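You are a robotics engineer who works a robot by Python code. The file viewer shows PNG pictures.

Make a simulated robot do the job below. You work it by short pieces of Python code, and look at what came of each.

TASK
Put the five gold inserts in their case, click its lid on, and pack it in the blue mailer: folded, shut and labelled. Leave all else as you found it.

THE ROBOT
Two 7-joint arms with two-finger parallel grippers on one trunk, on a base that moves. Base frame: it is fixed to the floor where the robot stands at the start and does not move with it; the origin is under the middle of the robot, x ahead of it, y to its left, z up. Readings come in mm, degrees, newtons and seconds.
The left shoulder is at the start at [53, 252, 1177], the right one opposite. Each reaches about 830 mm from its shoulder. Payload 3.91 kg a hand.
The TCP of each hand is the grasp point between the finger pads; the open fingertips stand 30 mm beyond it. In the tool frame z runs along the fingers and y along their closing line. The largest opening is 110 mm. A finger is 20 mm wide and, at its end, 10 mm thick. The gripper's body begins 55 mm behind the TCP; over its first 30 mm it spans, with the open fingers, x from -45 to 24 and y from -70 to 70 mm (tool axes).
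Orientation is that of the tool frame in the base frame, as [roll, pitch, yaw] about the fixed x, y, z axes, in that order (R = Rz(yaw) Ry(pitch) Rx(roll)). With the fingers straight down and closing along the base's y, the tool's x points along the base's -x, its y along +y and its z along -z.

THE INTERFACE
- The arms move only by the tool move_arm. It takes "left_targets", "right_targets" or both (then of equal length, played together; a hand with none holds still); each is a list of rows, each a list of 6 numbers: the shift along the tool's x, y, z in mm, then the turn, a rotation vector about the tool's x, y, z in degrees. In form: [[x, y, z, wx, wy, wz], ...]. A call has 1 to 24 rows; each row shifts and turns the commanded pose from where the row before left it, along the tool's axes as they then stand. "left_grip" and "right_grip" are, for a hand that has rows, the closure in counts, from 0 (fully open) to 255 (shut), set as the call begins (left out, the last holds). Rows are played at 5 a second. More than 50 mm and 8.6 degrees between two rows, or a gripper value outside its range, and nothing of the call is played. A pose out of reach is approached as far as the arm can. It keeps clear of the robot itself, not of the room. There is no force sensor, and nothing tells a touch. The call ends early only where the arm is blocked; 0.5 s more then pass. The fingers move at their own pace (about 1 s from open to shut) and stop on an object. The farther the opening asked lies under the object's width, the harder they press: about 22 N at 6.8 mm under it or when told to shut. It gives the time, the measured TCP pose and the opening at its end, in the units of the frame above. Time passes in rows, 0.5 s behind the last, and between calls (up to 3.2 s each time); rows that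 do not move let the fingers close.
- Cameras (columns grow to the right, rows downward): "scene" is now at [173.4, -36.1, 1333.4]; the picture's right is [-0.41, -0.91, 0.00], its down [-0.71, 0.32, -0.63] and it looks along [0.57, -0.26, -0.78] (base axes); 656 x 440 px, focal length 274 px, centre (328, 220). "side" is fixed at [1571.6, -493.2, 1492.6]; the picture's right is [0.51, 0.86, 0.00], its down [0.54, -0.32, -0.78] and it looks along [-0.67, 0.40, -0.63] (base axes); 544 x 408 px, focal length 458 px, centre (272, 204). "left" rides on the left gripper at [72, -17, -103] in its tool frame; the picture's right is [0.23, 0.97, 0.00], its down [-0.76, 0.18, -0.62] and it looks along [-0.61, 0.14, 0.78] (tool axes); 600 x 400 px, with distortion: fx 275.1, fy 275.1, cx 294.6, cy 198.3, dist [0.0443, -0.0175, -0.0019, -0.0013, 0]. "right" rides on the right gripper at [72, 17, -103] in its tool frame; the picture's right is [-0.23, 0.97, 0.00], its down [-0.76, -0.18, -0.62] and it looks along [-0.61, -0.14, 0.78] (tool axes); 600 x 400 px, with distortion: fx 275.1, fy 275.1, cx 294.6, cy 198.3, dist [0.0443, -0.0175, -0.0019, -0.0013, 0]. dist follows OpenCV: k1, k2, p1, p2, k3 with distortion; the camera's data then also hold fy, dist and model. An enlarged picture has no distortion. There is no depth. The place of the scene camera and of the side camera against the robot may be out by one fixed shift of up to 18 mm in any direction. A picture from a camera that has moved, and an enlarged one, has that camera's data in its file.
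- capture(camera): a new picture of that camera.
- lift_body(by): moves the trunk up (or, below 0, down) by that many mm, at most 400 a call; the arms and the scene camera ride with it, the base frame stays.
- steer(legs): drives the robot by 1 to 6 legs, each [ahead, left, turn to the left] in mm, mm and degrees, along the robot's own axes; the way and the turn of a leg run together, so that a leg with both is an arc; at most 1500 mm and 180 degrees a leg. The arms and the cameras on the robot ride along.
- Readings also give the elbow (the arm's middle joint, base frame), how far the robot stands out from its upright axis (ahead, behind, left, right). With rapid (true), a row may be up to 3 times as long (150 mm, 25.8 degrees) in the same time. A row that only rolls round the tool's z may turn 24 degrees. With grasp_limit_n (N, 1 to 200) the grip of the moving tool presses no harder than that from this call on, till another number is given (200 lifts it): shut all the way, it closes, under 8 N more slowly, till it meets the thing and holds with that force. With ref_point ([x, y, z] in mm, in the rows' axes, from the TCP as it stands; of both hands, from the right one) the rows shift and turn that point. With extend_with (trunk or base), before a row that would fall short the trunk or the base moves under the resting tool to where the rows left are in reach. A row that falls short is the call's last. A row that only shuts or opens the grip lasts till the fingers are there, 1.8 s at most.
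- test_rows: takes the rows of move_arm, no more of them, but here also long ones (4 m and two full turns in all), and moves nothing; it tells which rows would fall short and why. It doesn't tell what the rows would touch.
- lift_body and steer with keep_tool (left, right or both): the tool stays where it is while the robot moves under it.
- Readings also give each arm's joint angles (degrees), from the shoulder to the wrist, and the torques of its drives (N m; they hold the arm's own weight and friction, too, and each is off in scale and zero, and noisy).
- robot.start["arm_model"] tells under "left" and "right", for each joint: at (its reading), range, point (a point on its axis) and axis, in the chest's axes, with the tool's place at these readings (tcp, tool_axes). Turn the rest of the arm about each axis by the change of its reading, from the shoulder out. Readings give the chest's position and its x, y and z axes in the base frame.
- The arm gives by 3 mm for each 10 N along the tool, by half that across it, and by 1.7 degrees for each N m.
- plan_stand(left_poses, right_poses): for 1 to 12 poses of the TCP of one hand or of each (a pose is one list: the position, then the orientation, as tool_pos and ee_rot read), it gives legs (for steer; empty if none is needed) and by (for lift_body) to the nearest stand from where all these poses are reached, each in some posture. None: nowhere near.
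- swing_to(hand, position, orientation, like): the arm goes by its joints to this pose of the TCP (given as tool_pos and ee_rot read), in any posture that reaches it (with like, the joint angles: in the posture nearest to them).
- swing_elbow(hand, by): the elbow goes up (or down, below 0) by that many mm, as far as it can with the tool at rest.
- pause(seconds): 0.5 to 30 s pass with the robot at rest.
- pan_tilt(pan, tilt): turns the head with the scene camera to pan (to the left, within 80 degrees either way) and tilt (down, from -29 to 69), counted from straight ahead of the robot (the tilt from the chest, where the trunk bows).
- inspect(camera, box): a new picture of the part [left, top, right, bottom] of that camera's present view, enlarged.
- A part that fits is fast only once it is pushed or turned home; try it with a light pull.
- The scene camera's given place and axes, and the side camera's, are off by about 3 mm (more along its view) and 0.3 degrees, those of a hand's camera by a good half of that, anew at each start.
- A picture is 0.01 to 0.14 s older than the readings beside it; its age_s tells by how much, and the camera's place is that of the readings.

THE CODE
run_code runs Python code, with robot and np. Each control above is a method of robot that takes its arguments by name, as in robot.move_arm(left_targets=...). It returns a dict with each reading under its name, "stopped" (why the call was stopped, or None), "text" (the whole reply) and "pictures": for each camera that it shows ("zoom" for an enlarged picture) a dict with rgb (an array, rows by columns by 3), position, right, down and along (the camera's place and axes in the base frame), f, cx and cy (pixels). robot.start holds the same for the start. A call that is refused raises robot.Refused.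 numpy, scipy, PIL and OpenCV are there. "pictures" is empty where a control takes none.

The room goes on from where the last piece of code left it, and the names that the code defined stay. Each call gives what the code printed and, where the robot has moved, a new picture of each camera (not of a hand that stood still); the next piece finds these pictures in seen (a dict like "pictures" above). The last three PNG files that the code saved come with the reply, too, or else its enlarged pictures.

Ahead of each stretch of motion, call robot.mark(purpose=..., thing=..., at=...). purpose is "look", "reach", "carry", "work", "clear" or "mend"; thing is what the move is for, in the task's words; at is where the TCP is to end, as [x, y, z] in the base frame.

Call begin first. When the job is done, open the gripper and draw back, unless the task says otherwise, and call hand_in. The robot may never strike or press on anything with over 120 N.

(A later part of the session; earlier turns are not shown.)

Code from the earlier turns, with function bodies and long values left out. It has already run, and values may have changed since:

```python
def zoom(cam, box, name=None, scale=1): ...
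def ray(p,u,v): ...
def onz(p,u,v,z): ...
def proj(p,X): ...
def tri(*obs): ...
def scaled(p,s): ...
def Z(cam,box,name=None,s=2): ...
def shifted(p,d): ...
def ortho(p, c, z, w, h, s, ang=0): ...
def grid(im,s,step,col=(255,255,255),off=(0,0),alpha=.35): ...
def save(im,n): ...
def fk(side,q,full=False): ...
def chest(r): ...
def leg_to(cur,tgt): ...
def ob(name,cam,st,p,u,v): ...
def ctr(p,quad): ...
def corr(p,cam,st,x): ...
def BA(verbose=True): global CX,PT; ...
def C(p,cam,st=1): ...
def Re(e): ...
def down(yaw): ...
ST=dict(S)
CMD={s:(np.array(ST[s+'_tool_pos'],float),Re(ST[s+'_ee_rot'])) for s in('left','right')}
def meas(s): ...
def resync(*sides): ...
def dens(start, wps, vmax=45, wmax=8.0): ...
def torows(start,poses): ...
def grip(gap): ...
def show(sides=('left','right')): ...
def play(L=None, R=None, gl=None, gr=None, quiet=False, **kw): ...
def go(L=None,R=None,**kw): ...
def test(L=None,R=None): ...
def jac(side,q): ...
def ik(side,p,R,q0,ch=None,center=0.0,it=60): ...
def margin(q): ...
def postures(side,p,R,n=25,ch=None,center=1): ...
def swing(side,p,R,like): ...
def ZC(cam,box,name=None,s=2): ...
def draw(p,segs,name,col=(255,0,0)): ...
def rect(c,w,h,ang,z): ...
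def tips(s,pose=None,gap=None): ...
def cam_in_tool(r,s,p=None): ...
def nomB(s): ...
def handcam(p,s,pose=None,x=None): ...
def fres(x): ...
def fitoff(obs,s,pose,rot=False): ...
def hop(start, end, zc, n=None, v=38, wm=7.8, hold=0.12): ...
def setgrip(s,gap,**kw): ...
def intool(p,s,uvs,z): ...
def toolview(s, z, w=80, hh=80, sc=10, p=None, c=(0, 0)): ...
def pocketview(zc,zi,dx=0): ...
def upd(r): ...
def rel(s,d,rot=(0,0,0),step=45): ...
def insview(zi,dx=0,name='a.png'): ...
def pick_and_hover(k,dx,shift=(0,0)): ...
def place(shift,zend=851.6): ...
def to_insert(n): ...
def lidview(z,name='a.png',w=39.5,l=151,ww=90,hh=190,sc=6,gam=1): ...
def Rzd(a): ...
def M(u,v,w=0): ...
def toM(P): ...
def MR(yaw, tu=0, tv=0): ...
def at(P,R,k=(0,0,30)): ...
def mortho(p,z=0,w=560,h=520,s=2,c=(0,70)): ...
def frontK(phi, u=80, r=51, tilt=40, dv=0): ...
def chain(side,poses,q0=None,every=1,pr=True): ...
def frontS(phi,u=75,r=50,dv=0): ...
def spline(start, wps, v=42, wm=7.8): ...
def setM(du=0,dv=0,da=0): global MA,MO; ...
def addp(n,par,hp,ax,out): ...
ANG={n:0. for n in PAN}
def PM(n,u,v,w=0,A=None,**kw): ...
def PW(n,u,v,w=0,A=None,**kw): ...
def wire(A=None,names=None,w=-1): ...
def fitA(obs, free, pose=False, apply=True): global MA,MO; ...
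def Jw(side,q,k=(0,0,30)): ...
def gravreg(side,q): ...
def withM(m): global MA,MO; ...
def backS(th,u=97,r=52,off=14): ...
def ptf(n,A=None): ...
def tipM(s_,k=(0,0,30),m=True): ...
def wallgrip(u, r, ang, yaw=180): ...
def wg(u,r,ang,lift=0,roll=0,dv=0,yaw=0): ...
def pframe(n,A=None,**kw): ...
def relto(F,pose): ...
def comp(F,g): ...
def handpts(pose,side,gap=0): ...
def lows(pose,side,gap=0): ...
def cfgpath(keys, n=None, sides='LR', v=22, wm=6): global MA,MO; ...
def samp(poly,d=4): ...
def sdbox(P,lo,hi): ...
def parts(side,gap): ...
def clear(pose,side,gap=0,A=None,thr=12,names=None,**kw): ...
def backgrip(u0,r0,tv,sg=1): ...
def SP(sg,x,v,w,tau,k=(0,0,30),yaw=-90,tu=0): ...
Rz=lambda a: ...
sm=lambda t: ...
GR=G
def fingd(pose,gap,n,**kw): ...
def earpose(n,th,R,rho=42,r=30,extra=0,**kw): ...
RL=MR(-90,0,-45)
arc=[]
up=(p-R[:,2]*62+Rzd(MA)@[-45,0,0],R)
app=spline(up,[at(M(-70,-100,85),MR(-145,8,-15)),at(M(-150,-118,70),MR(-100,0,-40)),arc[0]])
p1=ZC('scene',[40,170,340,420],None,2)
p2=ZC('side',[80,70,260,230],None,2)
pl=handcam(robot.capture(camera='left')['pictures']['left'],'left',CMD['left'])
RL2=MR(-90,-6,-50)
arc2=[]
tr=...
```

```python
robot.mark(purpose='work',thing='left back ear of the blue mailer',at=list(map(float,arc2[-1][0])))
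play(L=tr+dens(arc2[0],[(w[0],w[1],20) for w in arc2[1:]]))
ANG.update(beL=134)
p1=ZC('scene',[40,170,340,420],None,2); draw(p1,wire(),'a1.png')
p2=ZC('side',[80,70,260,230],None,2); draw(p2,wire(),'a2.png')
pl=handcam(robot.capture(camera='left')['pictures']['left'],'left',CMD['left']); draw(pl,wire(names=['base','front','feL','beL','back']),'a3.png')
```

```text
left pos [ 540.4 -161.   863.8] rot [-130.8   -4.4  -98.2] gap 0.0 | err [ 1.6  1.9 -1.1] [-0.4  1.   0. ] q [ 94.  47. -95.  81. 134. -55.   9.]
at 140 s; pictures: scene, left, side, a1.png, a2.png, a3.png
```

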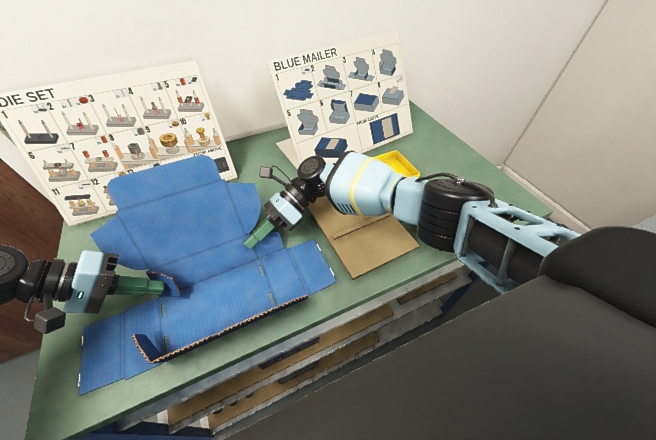

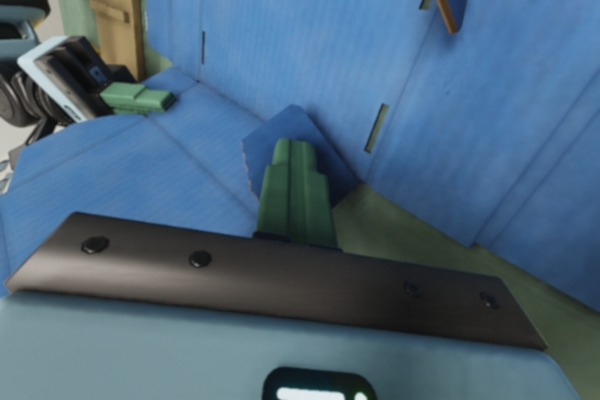

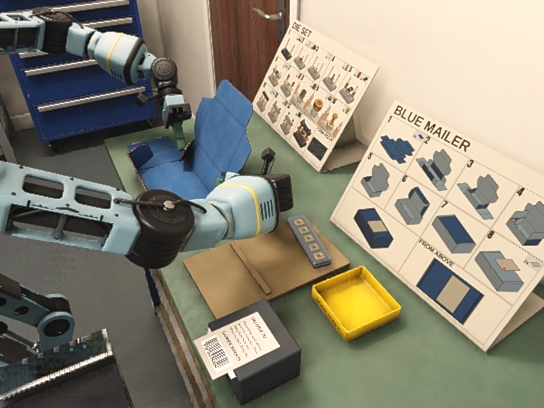

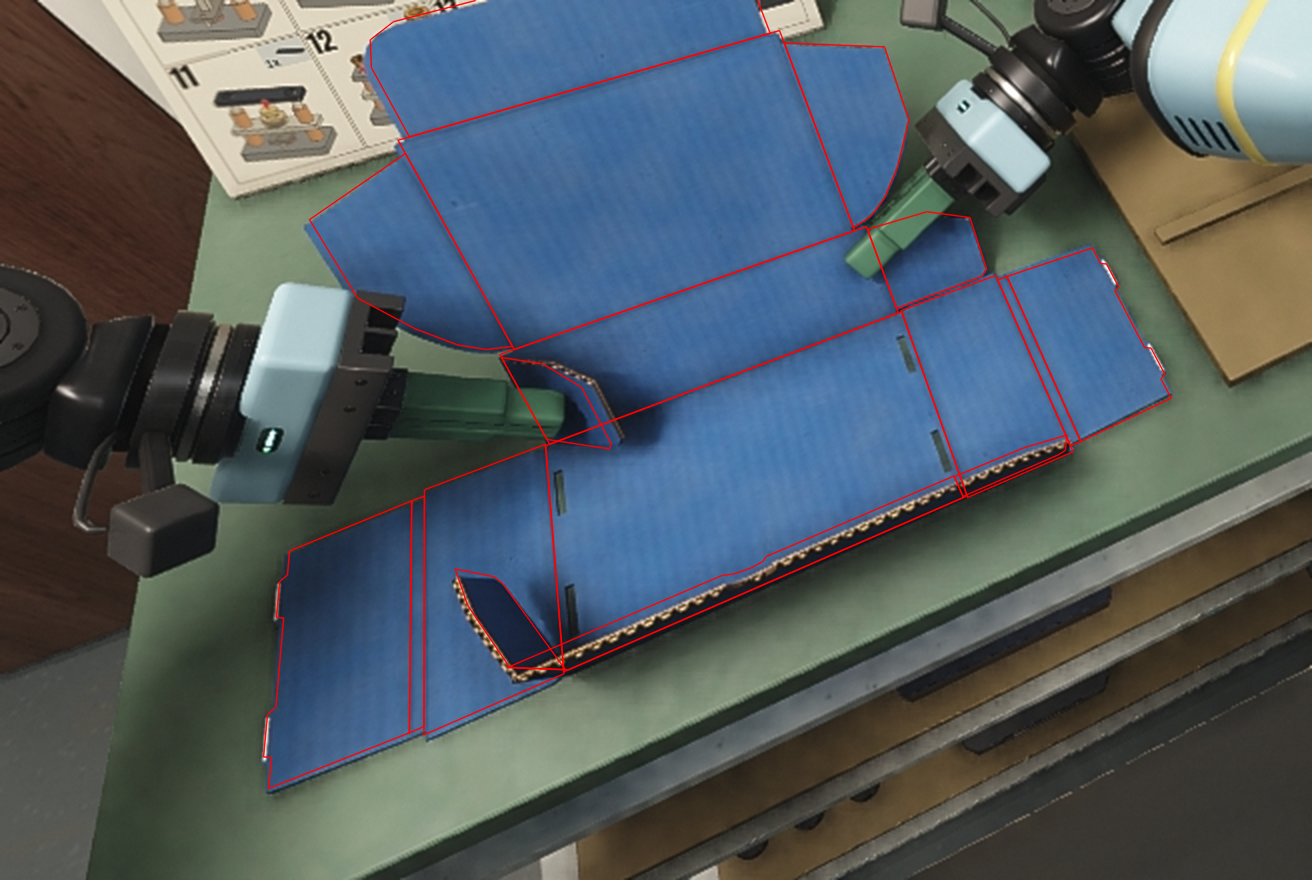

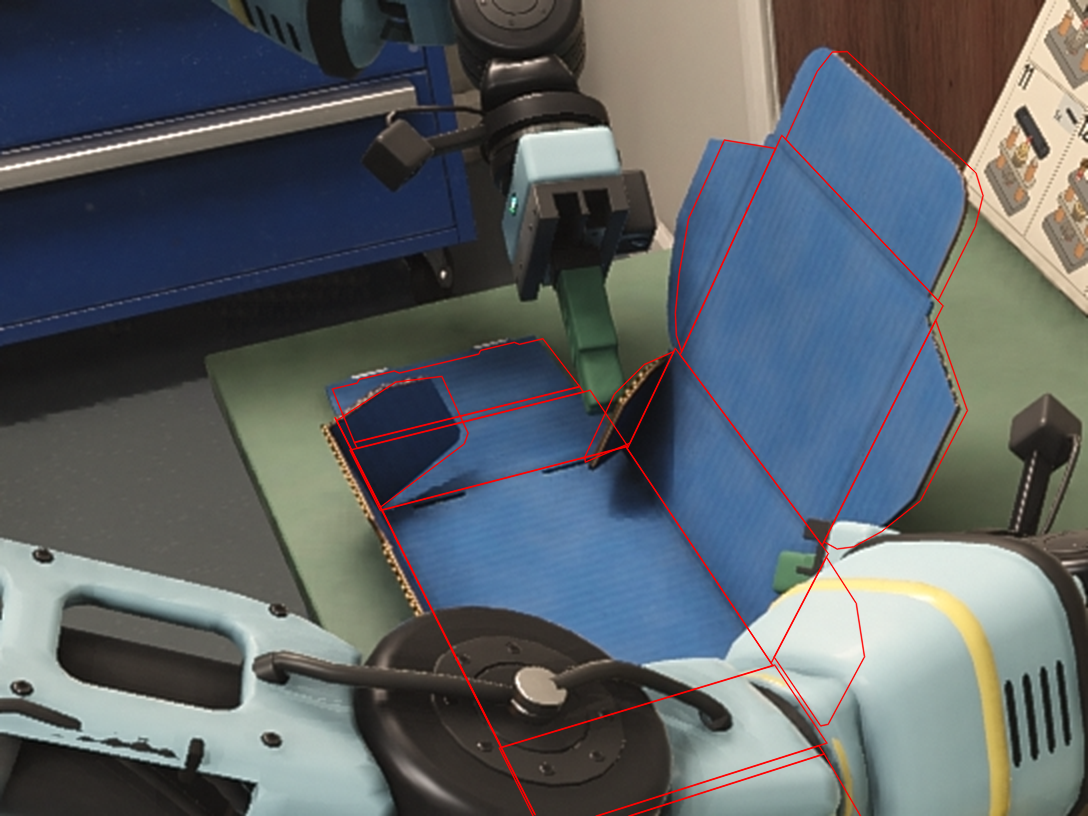

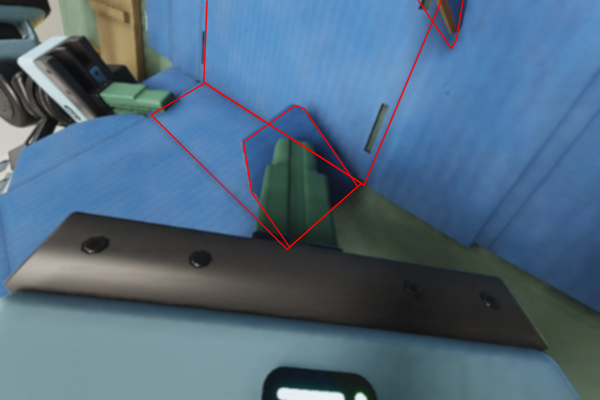

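```python
q1=ZC('scene',[120,255,200,375],None,2); print(q1['rgb'].shape); draw(q1,wire(names=['base','front','feL','beL','back']),'a1.png')
q2=ZC('side',[125,120,205,180],None,2); draw(q2,wire(names=['base','front','feL','beL','back']),'a2.png')
```

```text
(880, 1312, 3)
at 140 s; pictures: a1.png, a2.png
```

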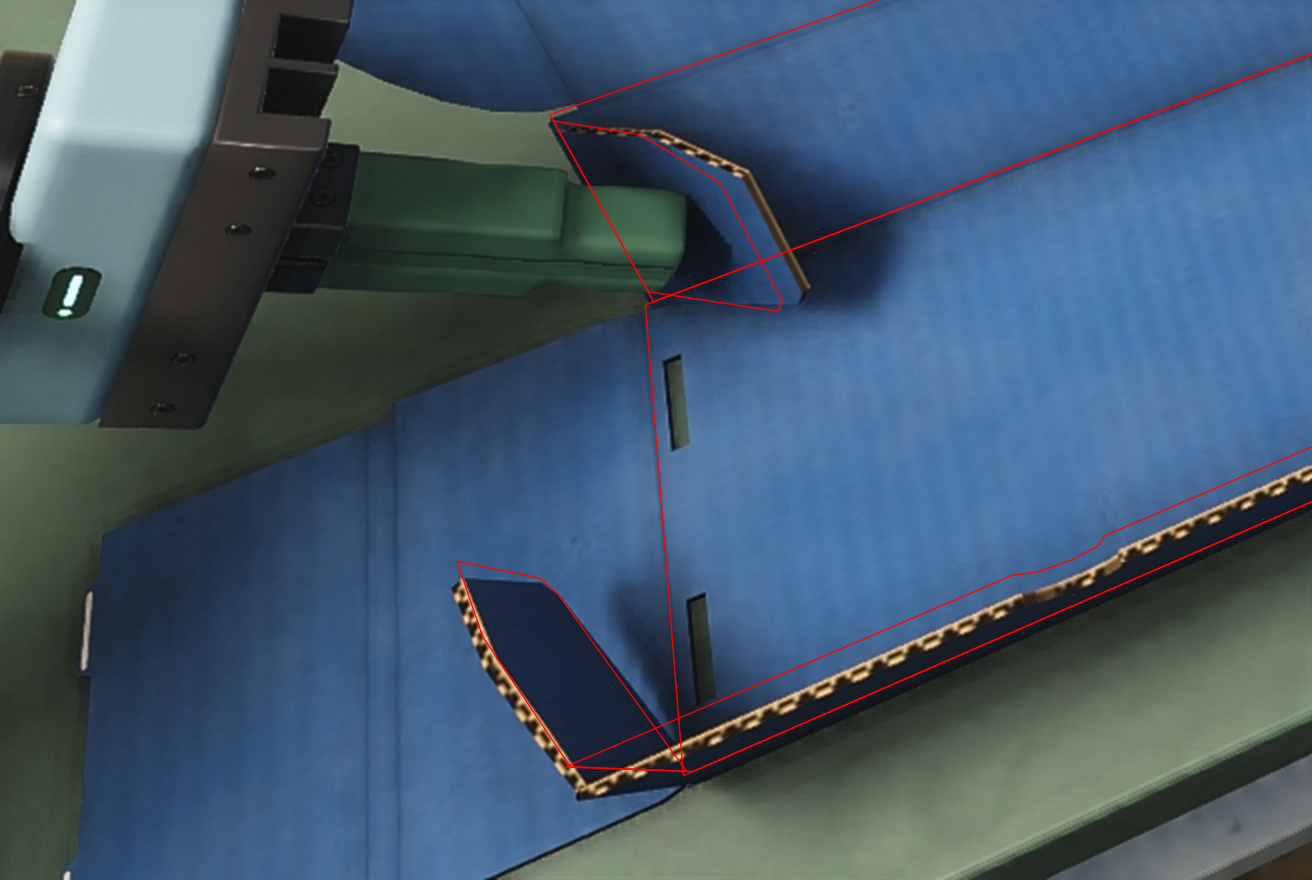

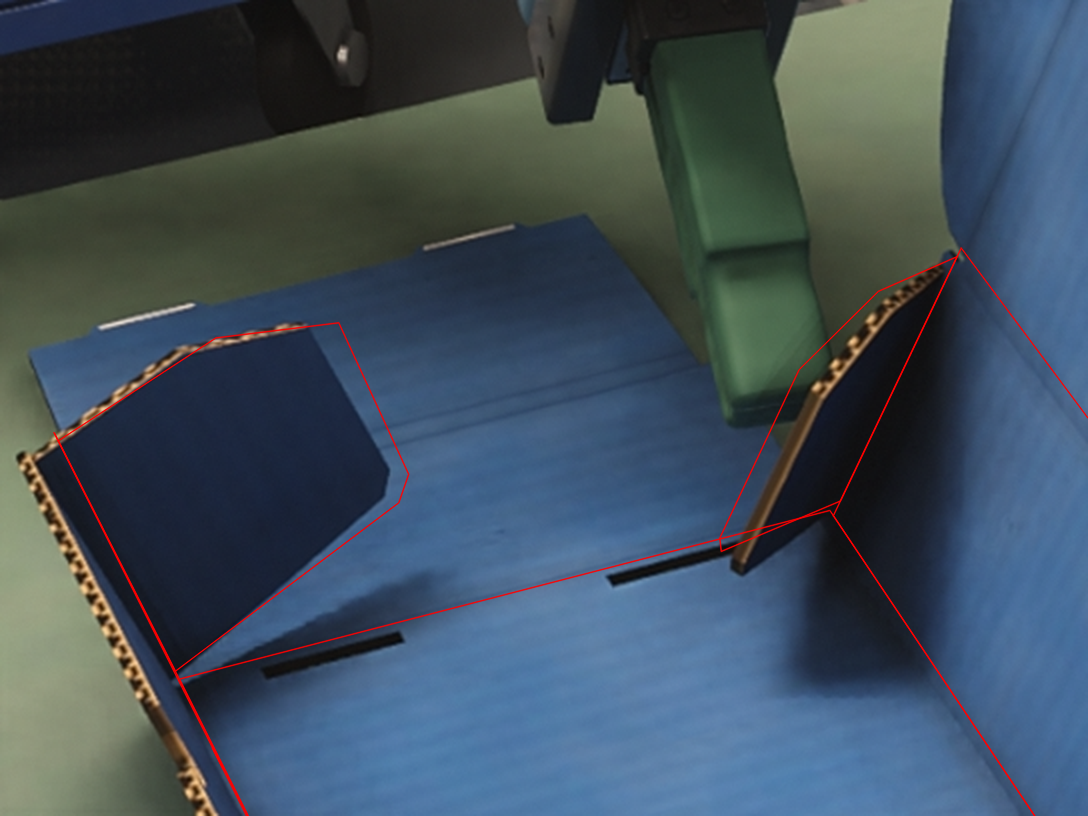

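```python
obs=[(q1,'beL',(-167.5,112),(747,172)),(q1,'beL',(-167.5,74),(806,289)),(q1,'beL',(-143,125.5),(655,132)),(q1,'feL',(-167.5,-112),(458,584)),(q1,'feL',(-105.3,-127.5),(582,792)),(q1,'base',(-107.5,-66.5),(684,787)),(q1,'inL',(-239,61),(104,535)),(q1,'outL',(-172,67.5),(393,402)),(q1,'back',(-105.3,129.5),(553,120)),
(q2,'beL',(-167.5,112),(815,392)),(q2,'beL',(-167.5,74),(738,562)),(q2,'feL',(-167.5,-112),(306,326)),(q2,'feL',(-167.5,-74),(388,468)),(q2,'front',(-105.3,-129.5),(24,455)),(q2,'inL',(-239,61),(586,214)),(q2,'inL',(-239,-61),(29,352)),(q2,'back',(-105.3,129.5),(950,252)),
(p1,'inR',(239,61),(1090,244)),(p1,'inR',(239,-61),(1170,394))]
fitA(obs,['beL','feL','front','back'],pose=True,apply=False)
print(ST['left_joint torques'] if 'left_joint torques' in ST else [k for k in ST])
```

```text
{'beL': 140.6, 'feL': 68.5, 'front': 74.2, 'back': 58.7} pose [ 0.6 -1.1  0.7] res [-0.9  0.3 -0.2  0.1 -0.4  0.1 -0.4 -1.  -0.1  0.2  1.3 -1.2  1.5  0.6 -0.4  1.2 -1.6  0.7  1.  -0.2  0.8 -0.4  0.  -1.3  0.1 -0.4 -0.3 -1.2  1.
  2.6  0.1  2.4 -0.6 -0.7  0.5  1.1  0.8  0.3]
[17.02, 1.65, 8.77, 1.74, 0.6, 0.2, 0.0]
at 140 s; pictures: none, as the robot has not moved
```

```python
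setM(0.6,-1.1,0.5); ANG.update(beL=73,feL=68.5,front=74.2,back=58.5)
GR=relto(pframe('back'),CMD['right']) if True else GR
print(GR)
T52=MR(-90,0,-52)
Lp=spline(CMD['left'],[at(M(-150,32,48),MR(-90,-4,-50)),at(M(-225,8,56),T52),at(M(-272,0,48),T52),at(M(-264,0,14),T52)],v=32)
A0=dict(ANG); Ls,Rs=cfgpath([dict(lift=34,roll=5)],sides='R',v=8)
n0=len(Lp)-len(Rs)+1; Rp=[CMD['right']]*n0+Rs; Lp2=Lp+[Lp[-1]]
print(len(Lp2),len(Rp))
for i,w in enumerate(Lp2):
    f=max(0,(i+1-n0))/len(Rs)
    print(i,toM(w[0]+w[1]@[0,0,30]),clear(w,'left',0,thr=10,lift=0.5+33.5*f,roll=5*f))
print(chain('left',Lp2,every=4)); print(chain('right',Rs,every=4))
```

```text
(array([115. , 120.2,  -1.5]), array([[-0.4,  0. , -0.9],
       [ 0.9, -0. , -0.4],
       [-0. , -1. , -0. ]]))
8 8
0 [-113.5   44.5   45.5] {'tip+:beL': -4.3, 'tip-:beL': -5.9, 'sh-:beL': 6.2}
1 [-143.2   34.5   47.8] {}
2 [-172.9   24.7   50.5] {}
3 [-202.6   15.3   53.3] {}
4 [-233.     7.2   53.7] {}
5 [-261.8    1.5   44.7] {}
6 [-264.    0.   14.] {'tip+:table': 8.6}
7 [-264.    0.   14.] {'tip+:table': 8.6}
0 [ 88.  52. -87.  84. 130. -58.   9.] 0.0 elbow [-425. -191.  283.] wrist [-281.   65.  186.]
4 [ 69.  67. -64.  88. 129. -65.  -0.] 0.0 elbow [-480. -278.  279.] wrist [-406.    8.  189.]
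7 [ 58.  65. -54.  81. 127. -69.  -7.] 0.0 elbow [-474. -289.  252.] wrist [-437.    0.  149.]
(array([ 58.4,  64.7, -54.2,  80.6, 126.9, -69.2,  -6.7]), np.float64(0.0), 34)
0 [ 80.  17. -69.  48. 132. -74. 116.] 0.0 elbow [ 397. -137.  208.] wrist [288. 139. 121.]
2 [ 77.  17. -59.  49. 126. -77. 117.] 0.0 elbow [ 396. -144.  196.] wrist [294. 139. 127.]
(array([ 76.6,  17. , -59.3,  48.9, 126.4, -77.2, 117.3]), np.float64(0.0), 32)
at 140 s; pictures: none, as the robot has not moved
```

```python
robot.mark(purpose='reach',thing='left side wall of the blue mailer',at=list(map(float,Lp2[-1][0])))
play(L=Lp2,R=Rp)
p1=ZC('scene',[10,170,340,430],None,2); draw(p1,wire(),'a1.png')
p2=ZC('side',[90,90,230,200],None,2); draw(p2,wire(),'a2.png')
pl=handcam(robot.capture(camera='left')['pictures']['left'],'left',CMD['left']); draw(pl,wire(names=['base','outL','inL']),'a3.png')
```

```text
left pos [ 353.  -210.7  836.4] rot [-128.6   -0.3  -93.2] gap 0.0 | err [-1.8 -0.1  1.4] [-0.3  0.6 -0. ] q [ 85.  68. -92.  81. 143. -61. -15.]
right pos [ 767.1 -137.7  871.3] rot [-120.4  -52.6  125.8] gap 2.4 | err [1.5 0.7 0.5] [ 0. -0. -0.] q [ 82.  19. -74.  49. 140. -73. 113.]
at 142 s; pictures: scene, right, left, side, a1.png, a2.png, a3.png
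```

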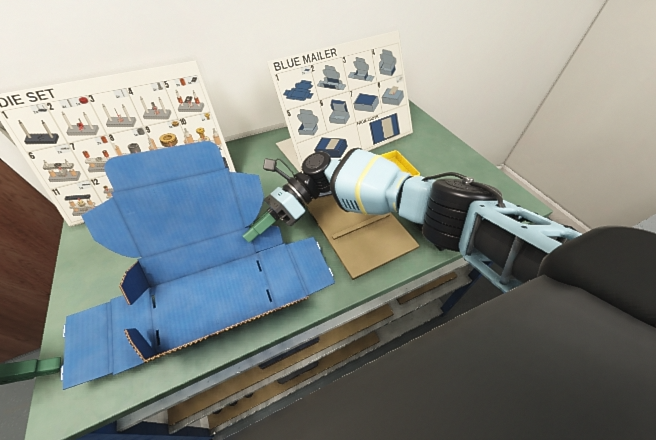

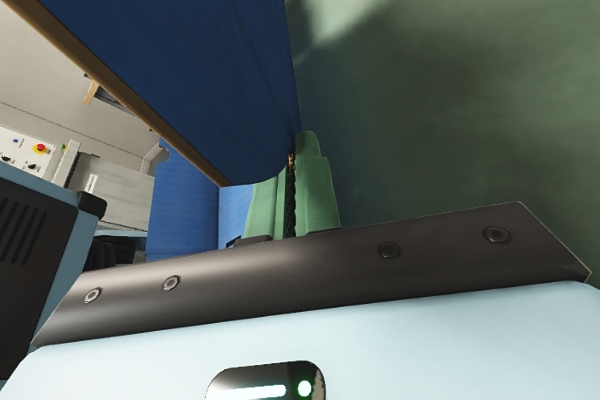

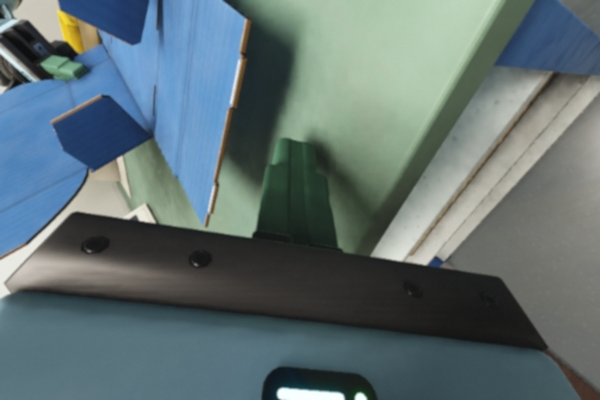

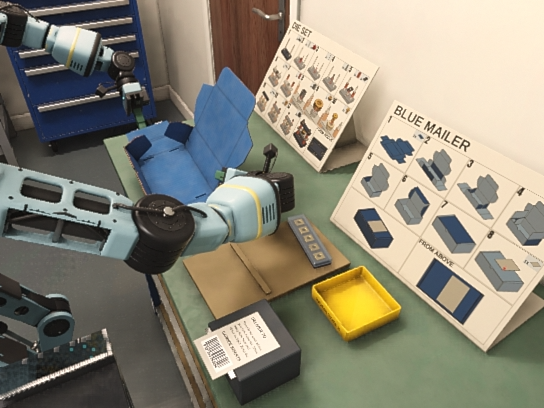

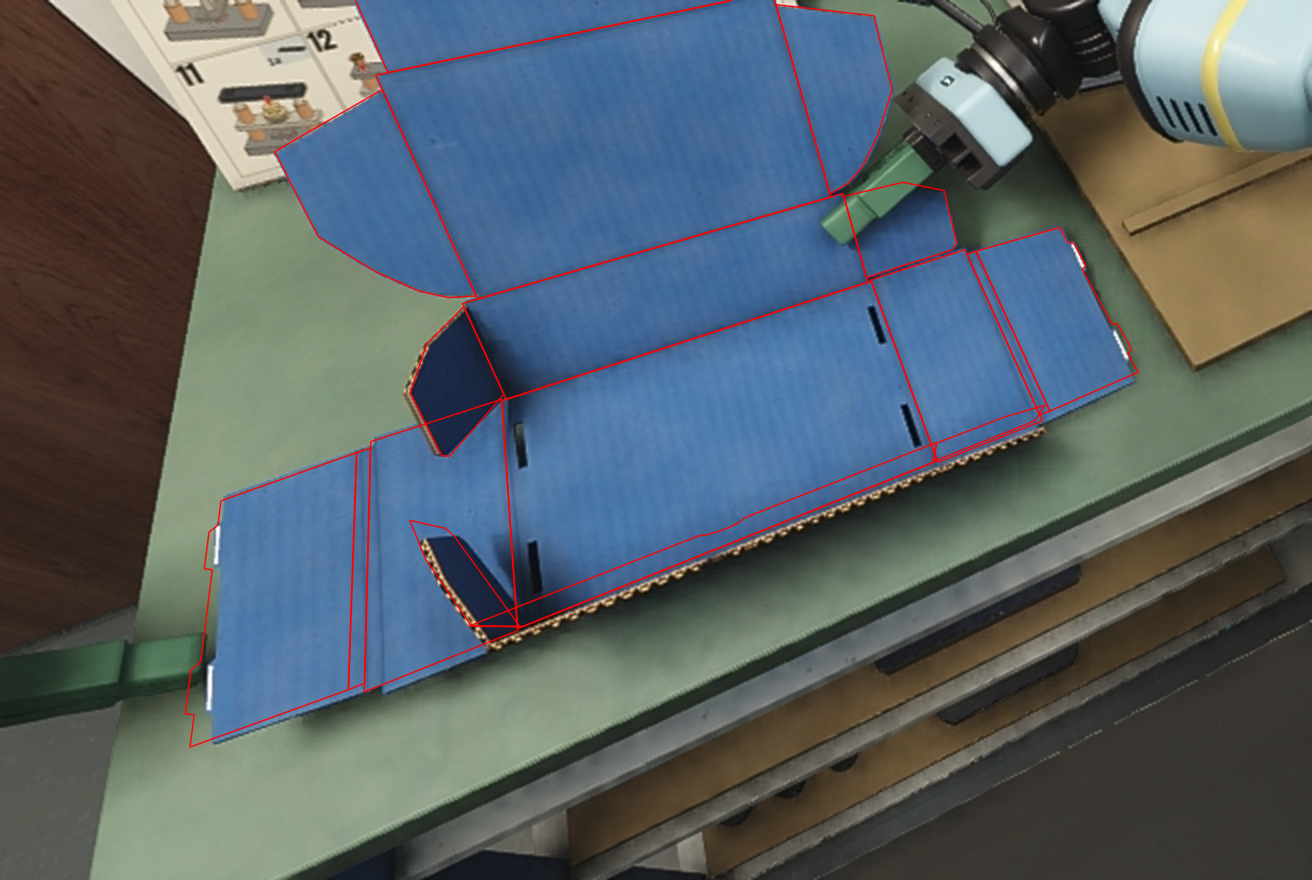

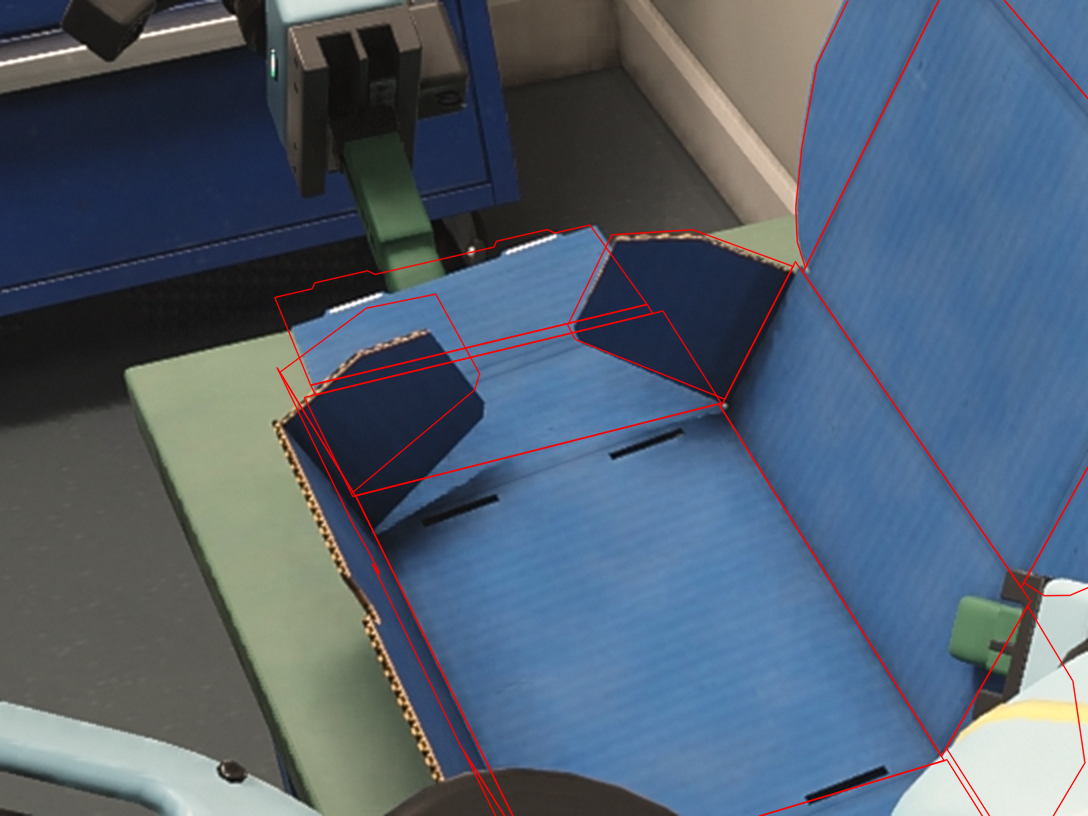

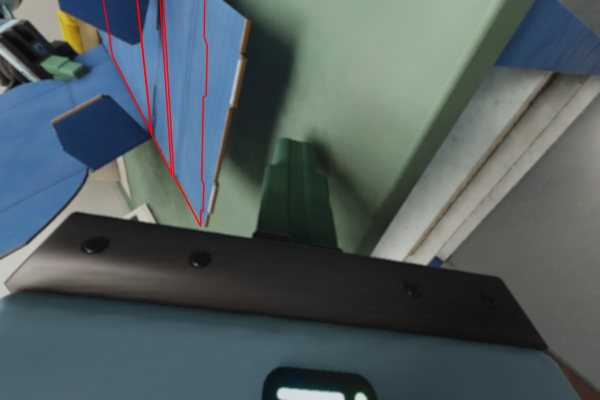

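```python
def IP(sg,x,w,tau,y,v=0):
    # pose that puts the fingertip-plane point y (positive = toward the inner/upper finger) at (x,w)
    t=np.radians(tau); return SP(sg,x+y*np.cos(t),v,w-y*np.sin(t),tau)
PA=[SP(-1,x,0,w,52) for x,w in[(244,14),(225,16),(216,34),(204,52),(189,66)]]
A0=dict(ANG)
Ls,Rs=cfgpath([dict(lift=22,roll=3.2),dict(lift=10,roll=1.4),dict(lift=0.5,roll=0)],sides='R',v=30); RA=[CMD['right']]*2+Rs
PB=[IP(-1,x,w,t,29) for x,w,t in[(170,86,52),(156,90,52),(142,94,51),(128,96,51),(114,97,50),(102,96,50),(92,95,50),(86,94,50)]]
Ls,Rs=cfgpath([dict(back=86)],sides='R',wm=6); RB=[RA[-1]]*(len(PB)-len(Rs))+Rs
print(len(PA),len(RA),len(PB),len(RB))
print(chain('left',PA+PB,every=4)); print(chain('right',RA+RB,every=4))
print(clear(PB[-1],'left',38,thr=15,outL=87,strL=22,inL=20,feL=88,beL=88))
print(clear(RB[-1],'right',2.5,thr=15))
print(test(L=PA+PB,R=RA+RB))
```

```text
5 5 8 8
0 [ 78.  67. -83.  83. 139. -60. -11.] 0.0 elbow [-478. -268.  290.] wrist [-417.    0.  149.]
4 [ 70.  67. -64.  96. 126. -60.   7.] 0.0 elbow [-478. -276.  278.] wrist [-362.    0.  201.]
8 [ 65.  62. -57. 100. 116. -60.  18.] 0.0 elbow [-466. -267.  256.] wrist [-317.    0.  212.]
12 [ 64.  57. -55. 103. 108. -59.  27.] 0.0 elbow [-449. -253.  236.] wrist [-273.    0.  213.]
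(array([ 64.1,  57. , -54.8, 103.2, 108. , -59.2,  26.7]), np.float64(0.0), 25)
0 [ 79.  18. -66.  49. 133. -75. 115.] 0.0 elbow [ 401. -139.  207.] wrist [294. 139. 127.]
4 [ 76.  15. -58.  47. 120. -77. 119.] 0.0 elbow [ 385. -144.  193.] wrist [285. 139. 118.]
8 [ 73.  17. -55.  54. 115. -75. 118.] 0.0 elbow [ 397. -154.  182.] wrist [285. 127. 125.]
12 [ 66.  25. -53.  74. 107. -61. 110.] 0.0 elbow [ 441. -189.  162.] wrist [285.  76. 138.]
(array([ 66.1,  24.9, -53. ,  74.4, 106.7, -60.6, 110.3]), np.float64(0.0), 31)
{'tip+:feL': 10.9, 'tip+:beL': 10.1, 'tip+:outL': 5.1, 'tip+:strL': 7.7, 'tip+:inL': 13.8, 'tip-:inL': -4.0}
{'tip+:back': 0.4, 'tip-:back': -0.4, 'sh+:back': 4.2, 'sh-:back': 4.0, 'tip+:lid': 5.1, 'tip-:lid': 4.9, 'sh+:lid': 11.6, 'sh-:lid': 11.5, 'tip+:beR': 0.3, 'tip-:beR': -0.3, 'sh+:beR': 0.1, 'sh-:beR': -0.3, 'body:beR': 12.4, 'tip+:flR': 4.9, 'tip-:flR': 4.7, 'sh+:flR': 4.5, 'sh-:flR': 4.3, 'body:flR': 11.3, 'cam:flR': 11.4}
every row is in reach
at 142 s; pictures: scene, side
```

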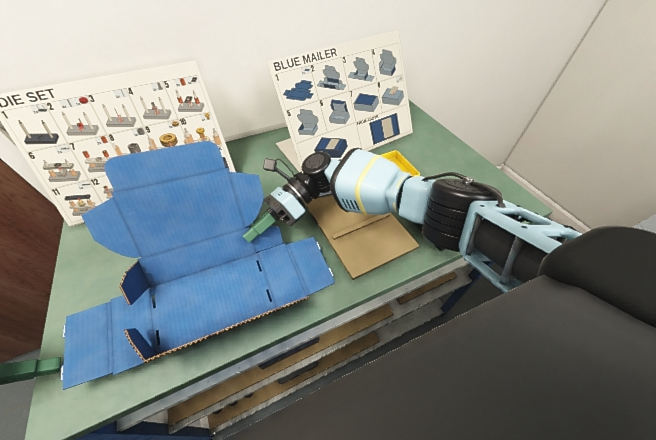

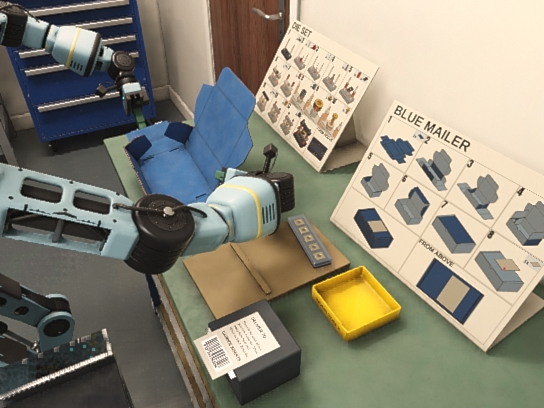

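```python
robot.mark(purpose='work',thing='left side wall of the blue mailer',at=list(map(float,PB[-1][0])))
play(L=PA,R=RA,quiet=True)
play(L=PB,R=RB,gl=38)
ANG.update(outL=87,strL=24,inL=22,feL=88,beL=88)
p1=ZC('scene',[90,200,290,390],None,2); draw(p1,wire(),'a1.png')
p2=ZC('side',[100,90,230,200],None,2); draw(p2,wire(),'a2.png')
pl=handcam(robot.capture(camera='left')['pictures']['left'],'left',CMD['left']); draw(pl,wire(names=['base','outL','inL','strL','feL','beL']),'a3.png')
```

```text
left pos [ 513.6 -218.8  892.9] rot [-130.9   -0.6  -93.1] gap 37.3 | err [-0.9  0.7 -0.7] [-0.5  0.9  0.1] q [ 96.  61. -97. 103. 126. -44.  18.]
right pos [ 764.9 -160.9  856.5] rot [-169.7  -63.3  167. ] gap 2.5 | err [4.2 1.5 1. ] [-0.4  0.5 -0.2] q [ 77.  30. -73.  74. 126. -50. 104.]
at 146 s; pictures: scene, right, left, side, a1.png, a2.png, a3.png
```

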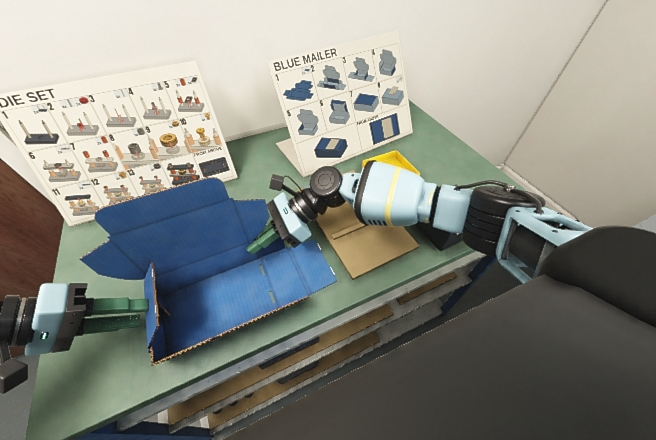

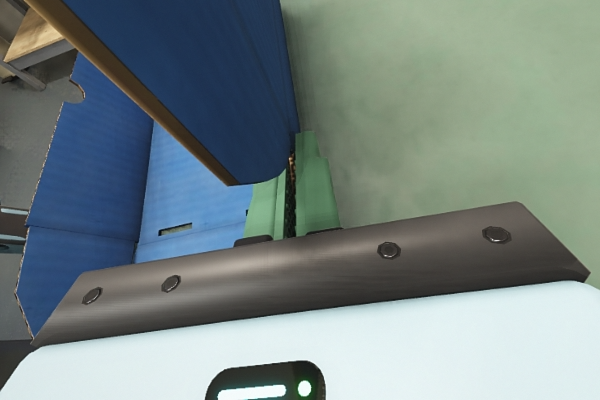

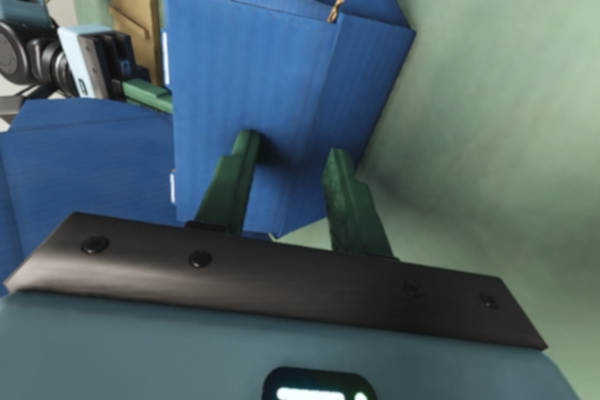

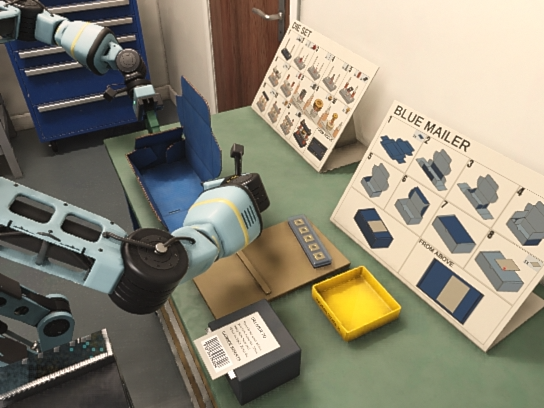

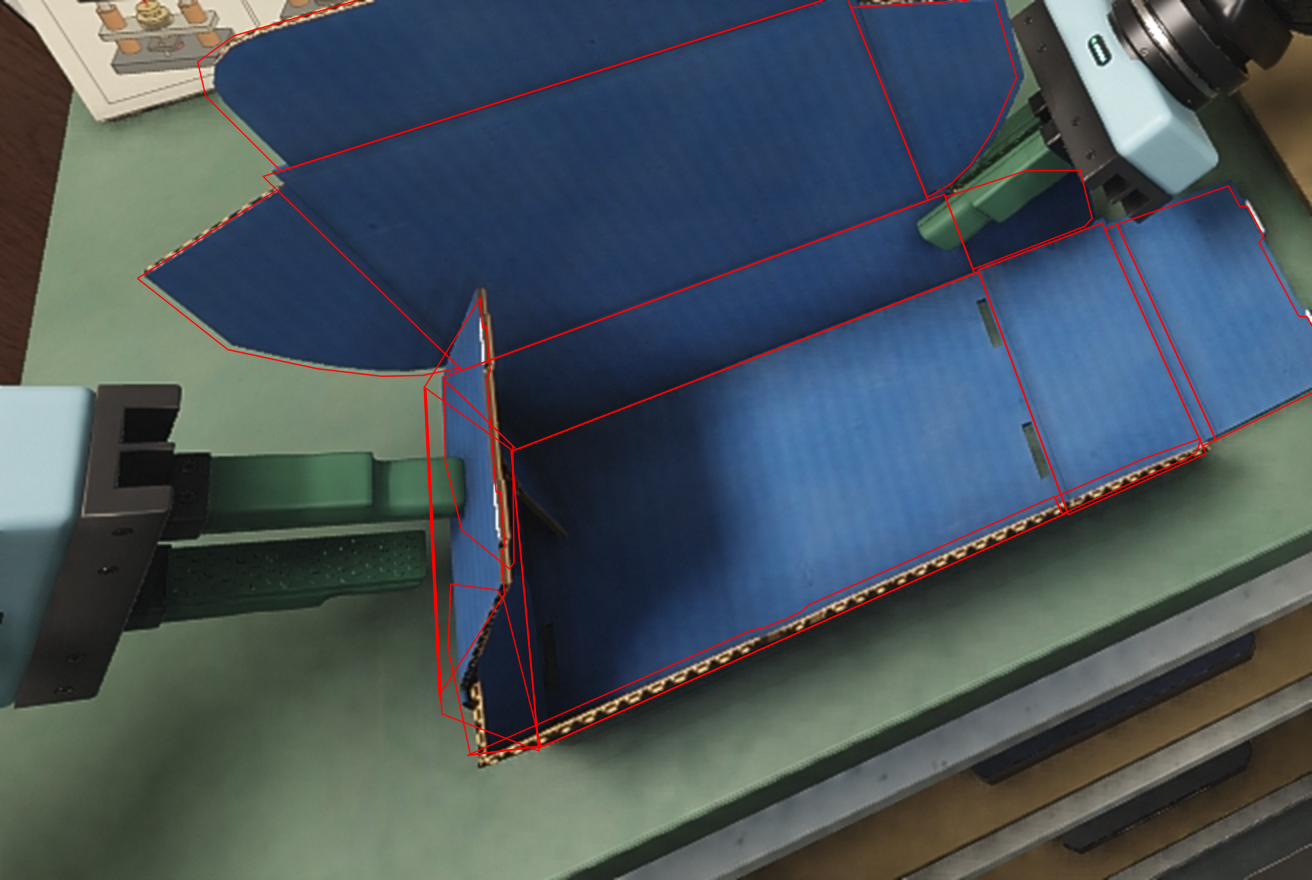

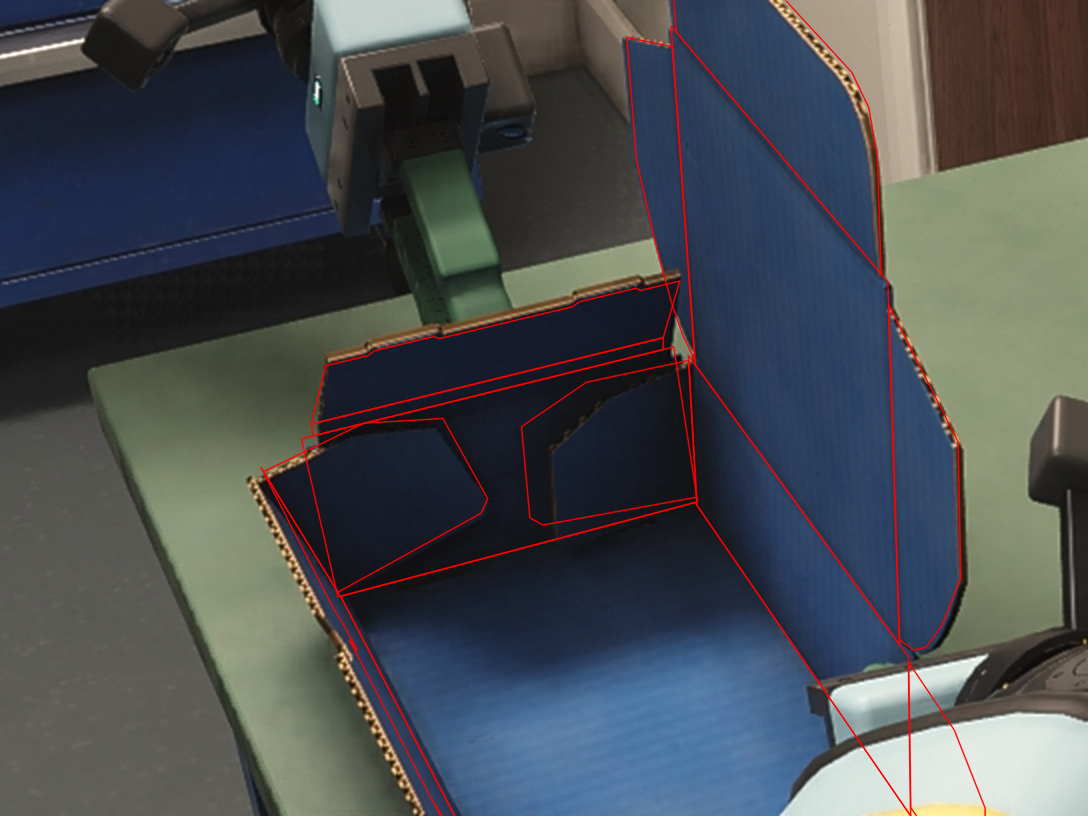

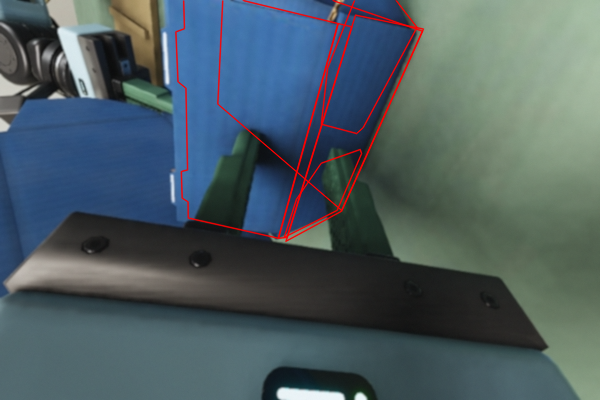

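```python
def bright(p,g=0.55):
    q=dict(p); q['rgb']=(255*(p['rgb']/255.)**g).astype(np.uint8); return q
q1=ZC('scene',[125,250,200,372],None,2); save(bright(q1)['rgb'],'a1.png')
q2=ZC('side',[122,118,196,178],None,2); save(bright(q2)['rgb'],'a2.png')
```

```text
at 146 s; pictures: a1.png, a2.png
```

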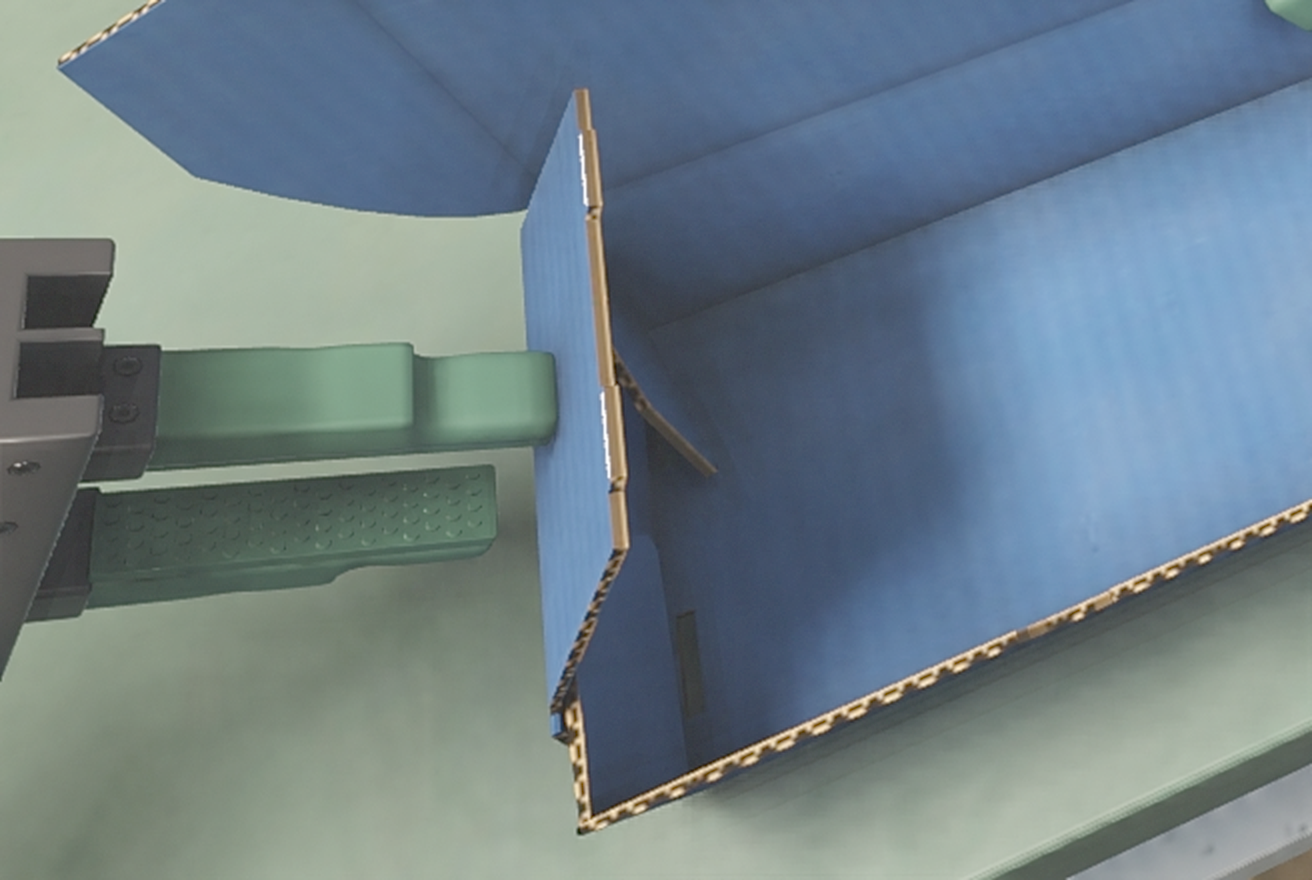

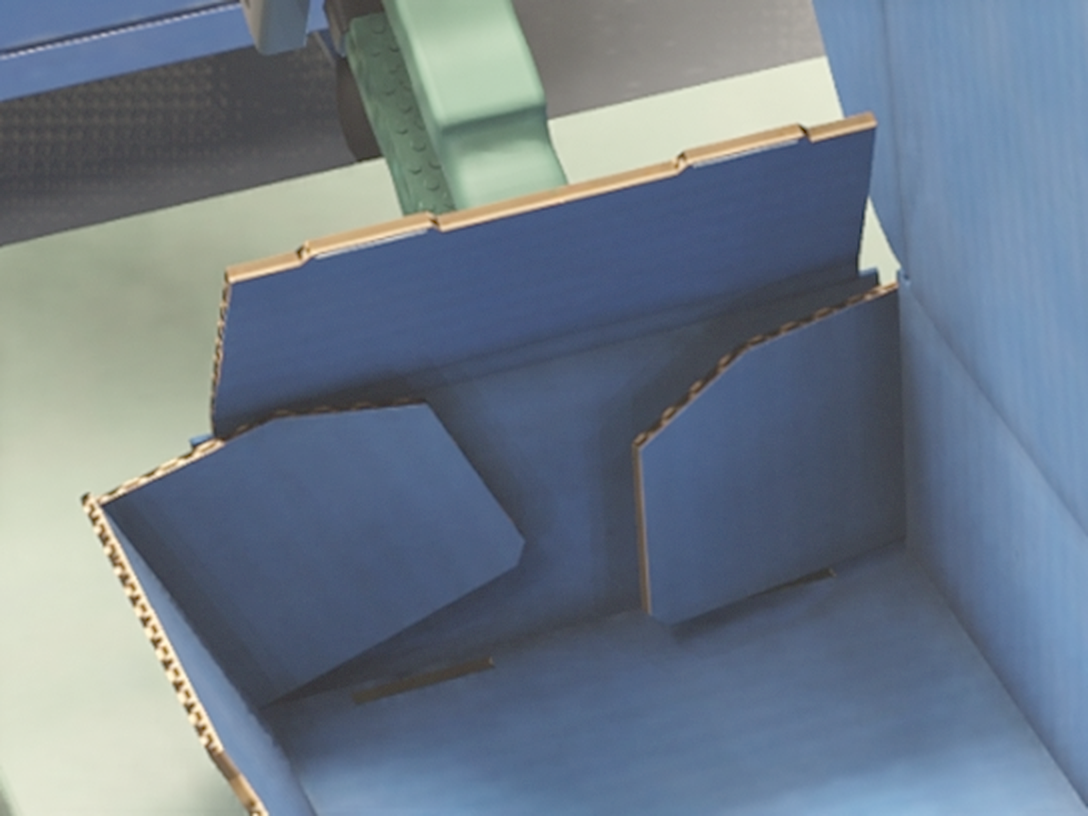

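```python
obs=[(q1,'inL',(-239,61),(580,91)),(q1,'inL',(-239,-61),(619,549)),(q1,'outL',(-172,-67.5),(559,738)),(q1,'front',(-105.3,-129.5),(583,828)),(q1,'beL',(-167.5,74),(712,470)),(q1,'beL',(-167.5,112),(641,402)),(q1,'base',(-107.5,66.5),(650,328)),(q1,'flL',(-150.5,233),(60,65)),
(q2,'inL',(-239,61),(874,120)),(q2,'inL',(-239,-61),(227,273)),(q2,'outL',(-172,-67.5),(192,441)),(q2,'outL',(-172,67.5),(877,272)),(q2,'front',(-105.3,-129.5),(86,498)),(q2,'feL',(-167.5,-112),(425,401)),(q2,'feL',(-167.5,-74),(522,537)),(q2,'beL',(-167.5,112),(637,443)),(q2,'beL',(-167.5,74),(647,610)),(q2,'base',(-101.8,-35,0),(423,681)),(q2,'back',(-105.3,129.5),(902,277)),
(p1,'base',(101.8,35,0),(988,323)),(p1,'base',(101.8,-35,0),(1035,450))]
ANG['strL']=15
fitA(obs,['outL','inL','beL','feL','front','back'],pose=True,apply=False)
print(ST['right_joint torques'],tipM('right'),tipM('right',m=False),tipM('left'),tipM('left',m=False))
```

```text
{'outL': 90.9, 'inL': 21.3, 'beL': 106.3, 'feL': 94.3, 'front': 69.2, 'back': 84.9} pose [2.9 0.8 0.1] res [-0.  -0.5  0.1  0.3 -0.6 -1.3 -0.5  0.6  0.2  1.3  0.9  2.1 -3.3  2.3  0.6 -2.2  0.7 -0.4  0.   0.1  0.2 -0.1  0.1 -0.4  0.2 -0.2  0.  -0.4  0.2
  0.3  0.2  0.7  0.4  1.1  0.3  1.1  0.1 -0.4  1.3 -0.3  0.9 -0.5]
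[16.03, -0.36, 6.87, 5.8, 0.34, 0.21, -0.23] [92.2 71.7 40.7] [88.2 70.  39.5] [-105.9    0.5   70.8] [-104.6   -0.    71.8]
at 146 s; pictures: none, as the robot has not moved
```

```python
setM(2.9,0.8,0.1); ANG.update(outL=91,strL=15,inL=21,beL=106,feL=94,front=69.2,back=85)
GR=relto(pframe('back'),CMD['right'])
K=[IP(-1,x,w,t,-19) for x,w,t in[(115,56,47),(111,55,40),(109.5,54,33),(109.3,52,26),(109.3,48,19)]]
robot.mark(purpose='work',thing='left inner wall of the blue mailer',at=list(map(float,K[-1][0])))
play(L=dens(CMD['left'],K))
q1=ZC('scene',[125,250,200,372],None,2); save(bright(q1)['rgb'],'a1.png')
q2=ZC('side',[122,118,196,178],None,2); save(bright(q2)['rgb'],'a2.png')
print(tipM('left'),tipM('left',m=False))
```

```text
left pos [ 543.3 -218.9  892.4] rot [-161.3   -0.1  -92.6] gap 37.3 | err [-0.7  1.7  7.3] [-0.1  0.3  0.5] q [ 115.   47. -112.  109.   95.  -54.   60.]
[-92.2   1.7  61.5] [-91.3  -0.   54.2]
at 147 s; pictures: scene, left, side, a1.png, a2.png
```

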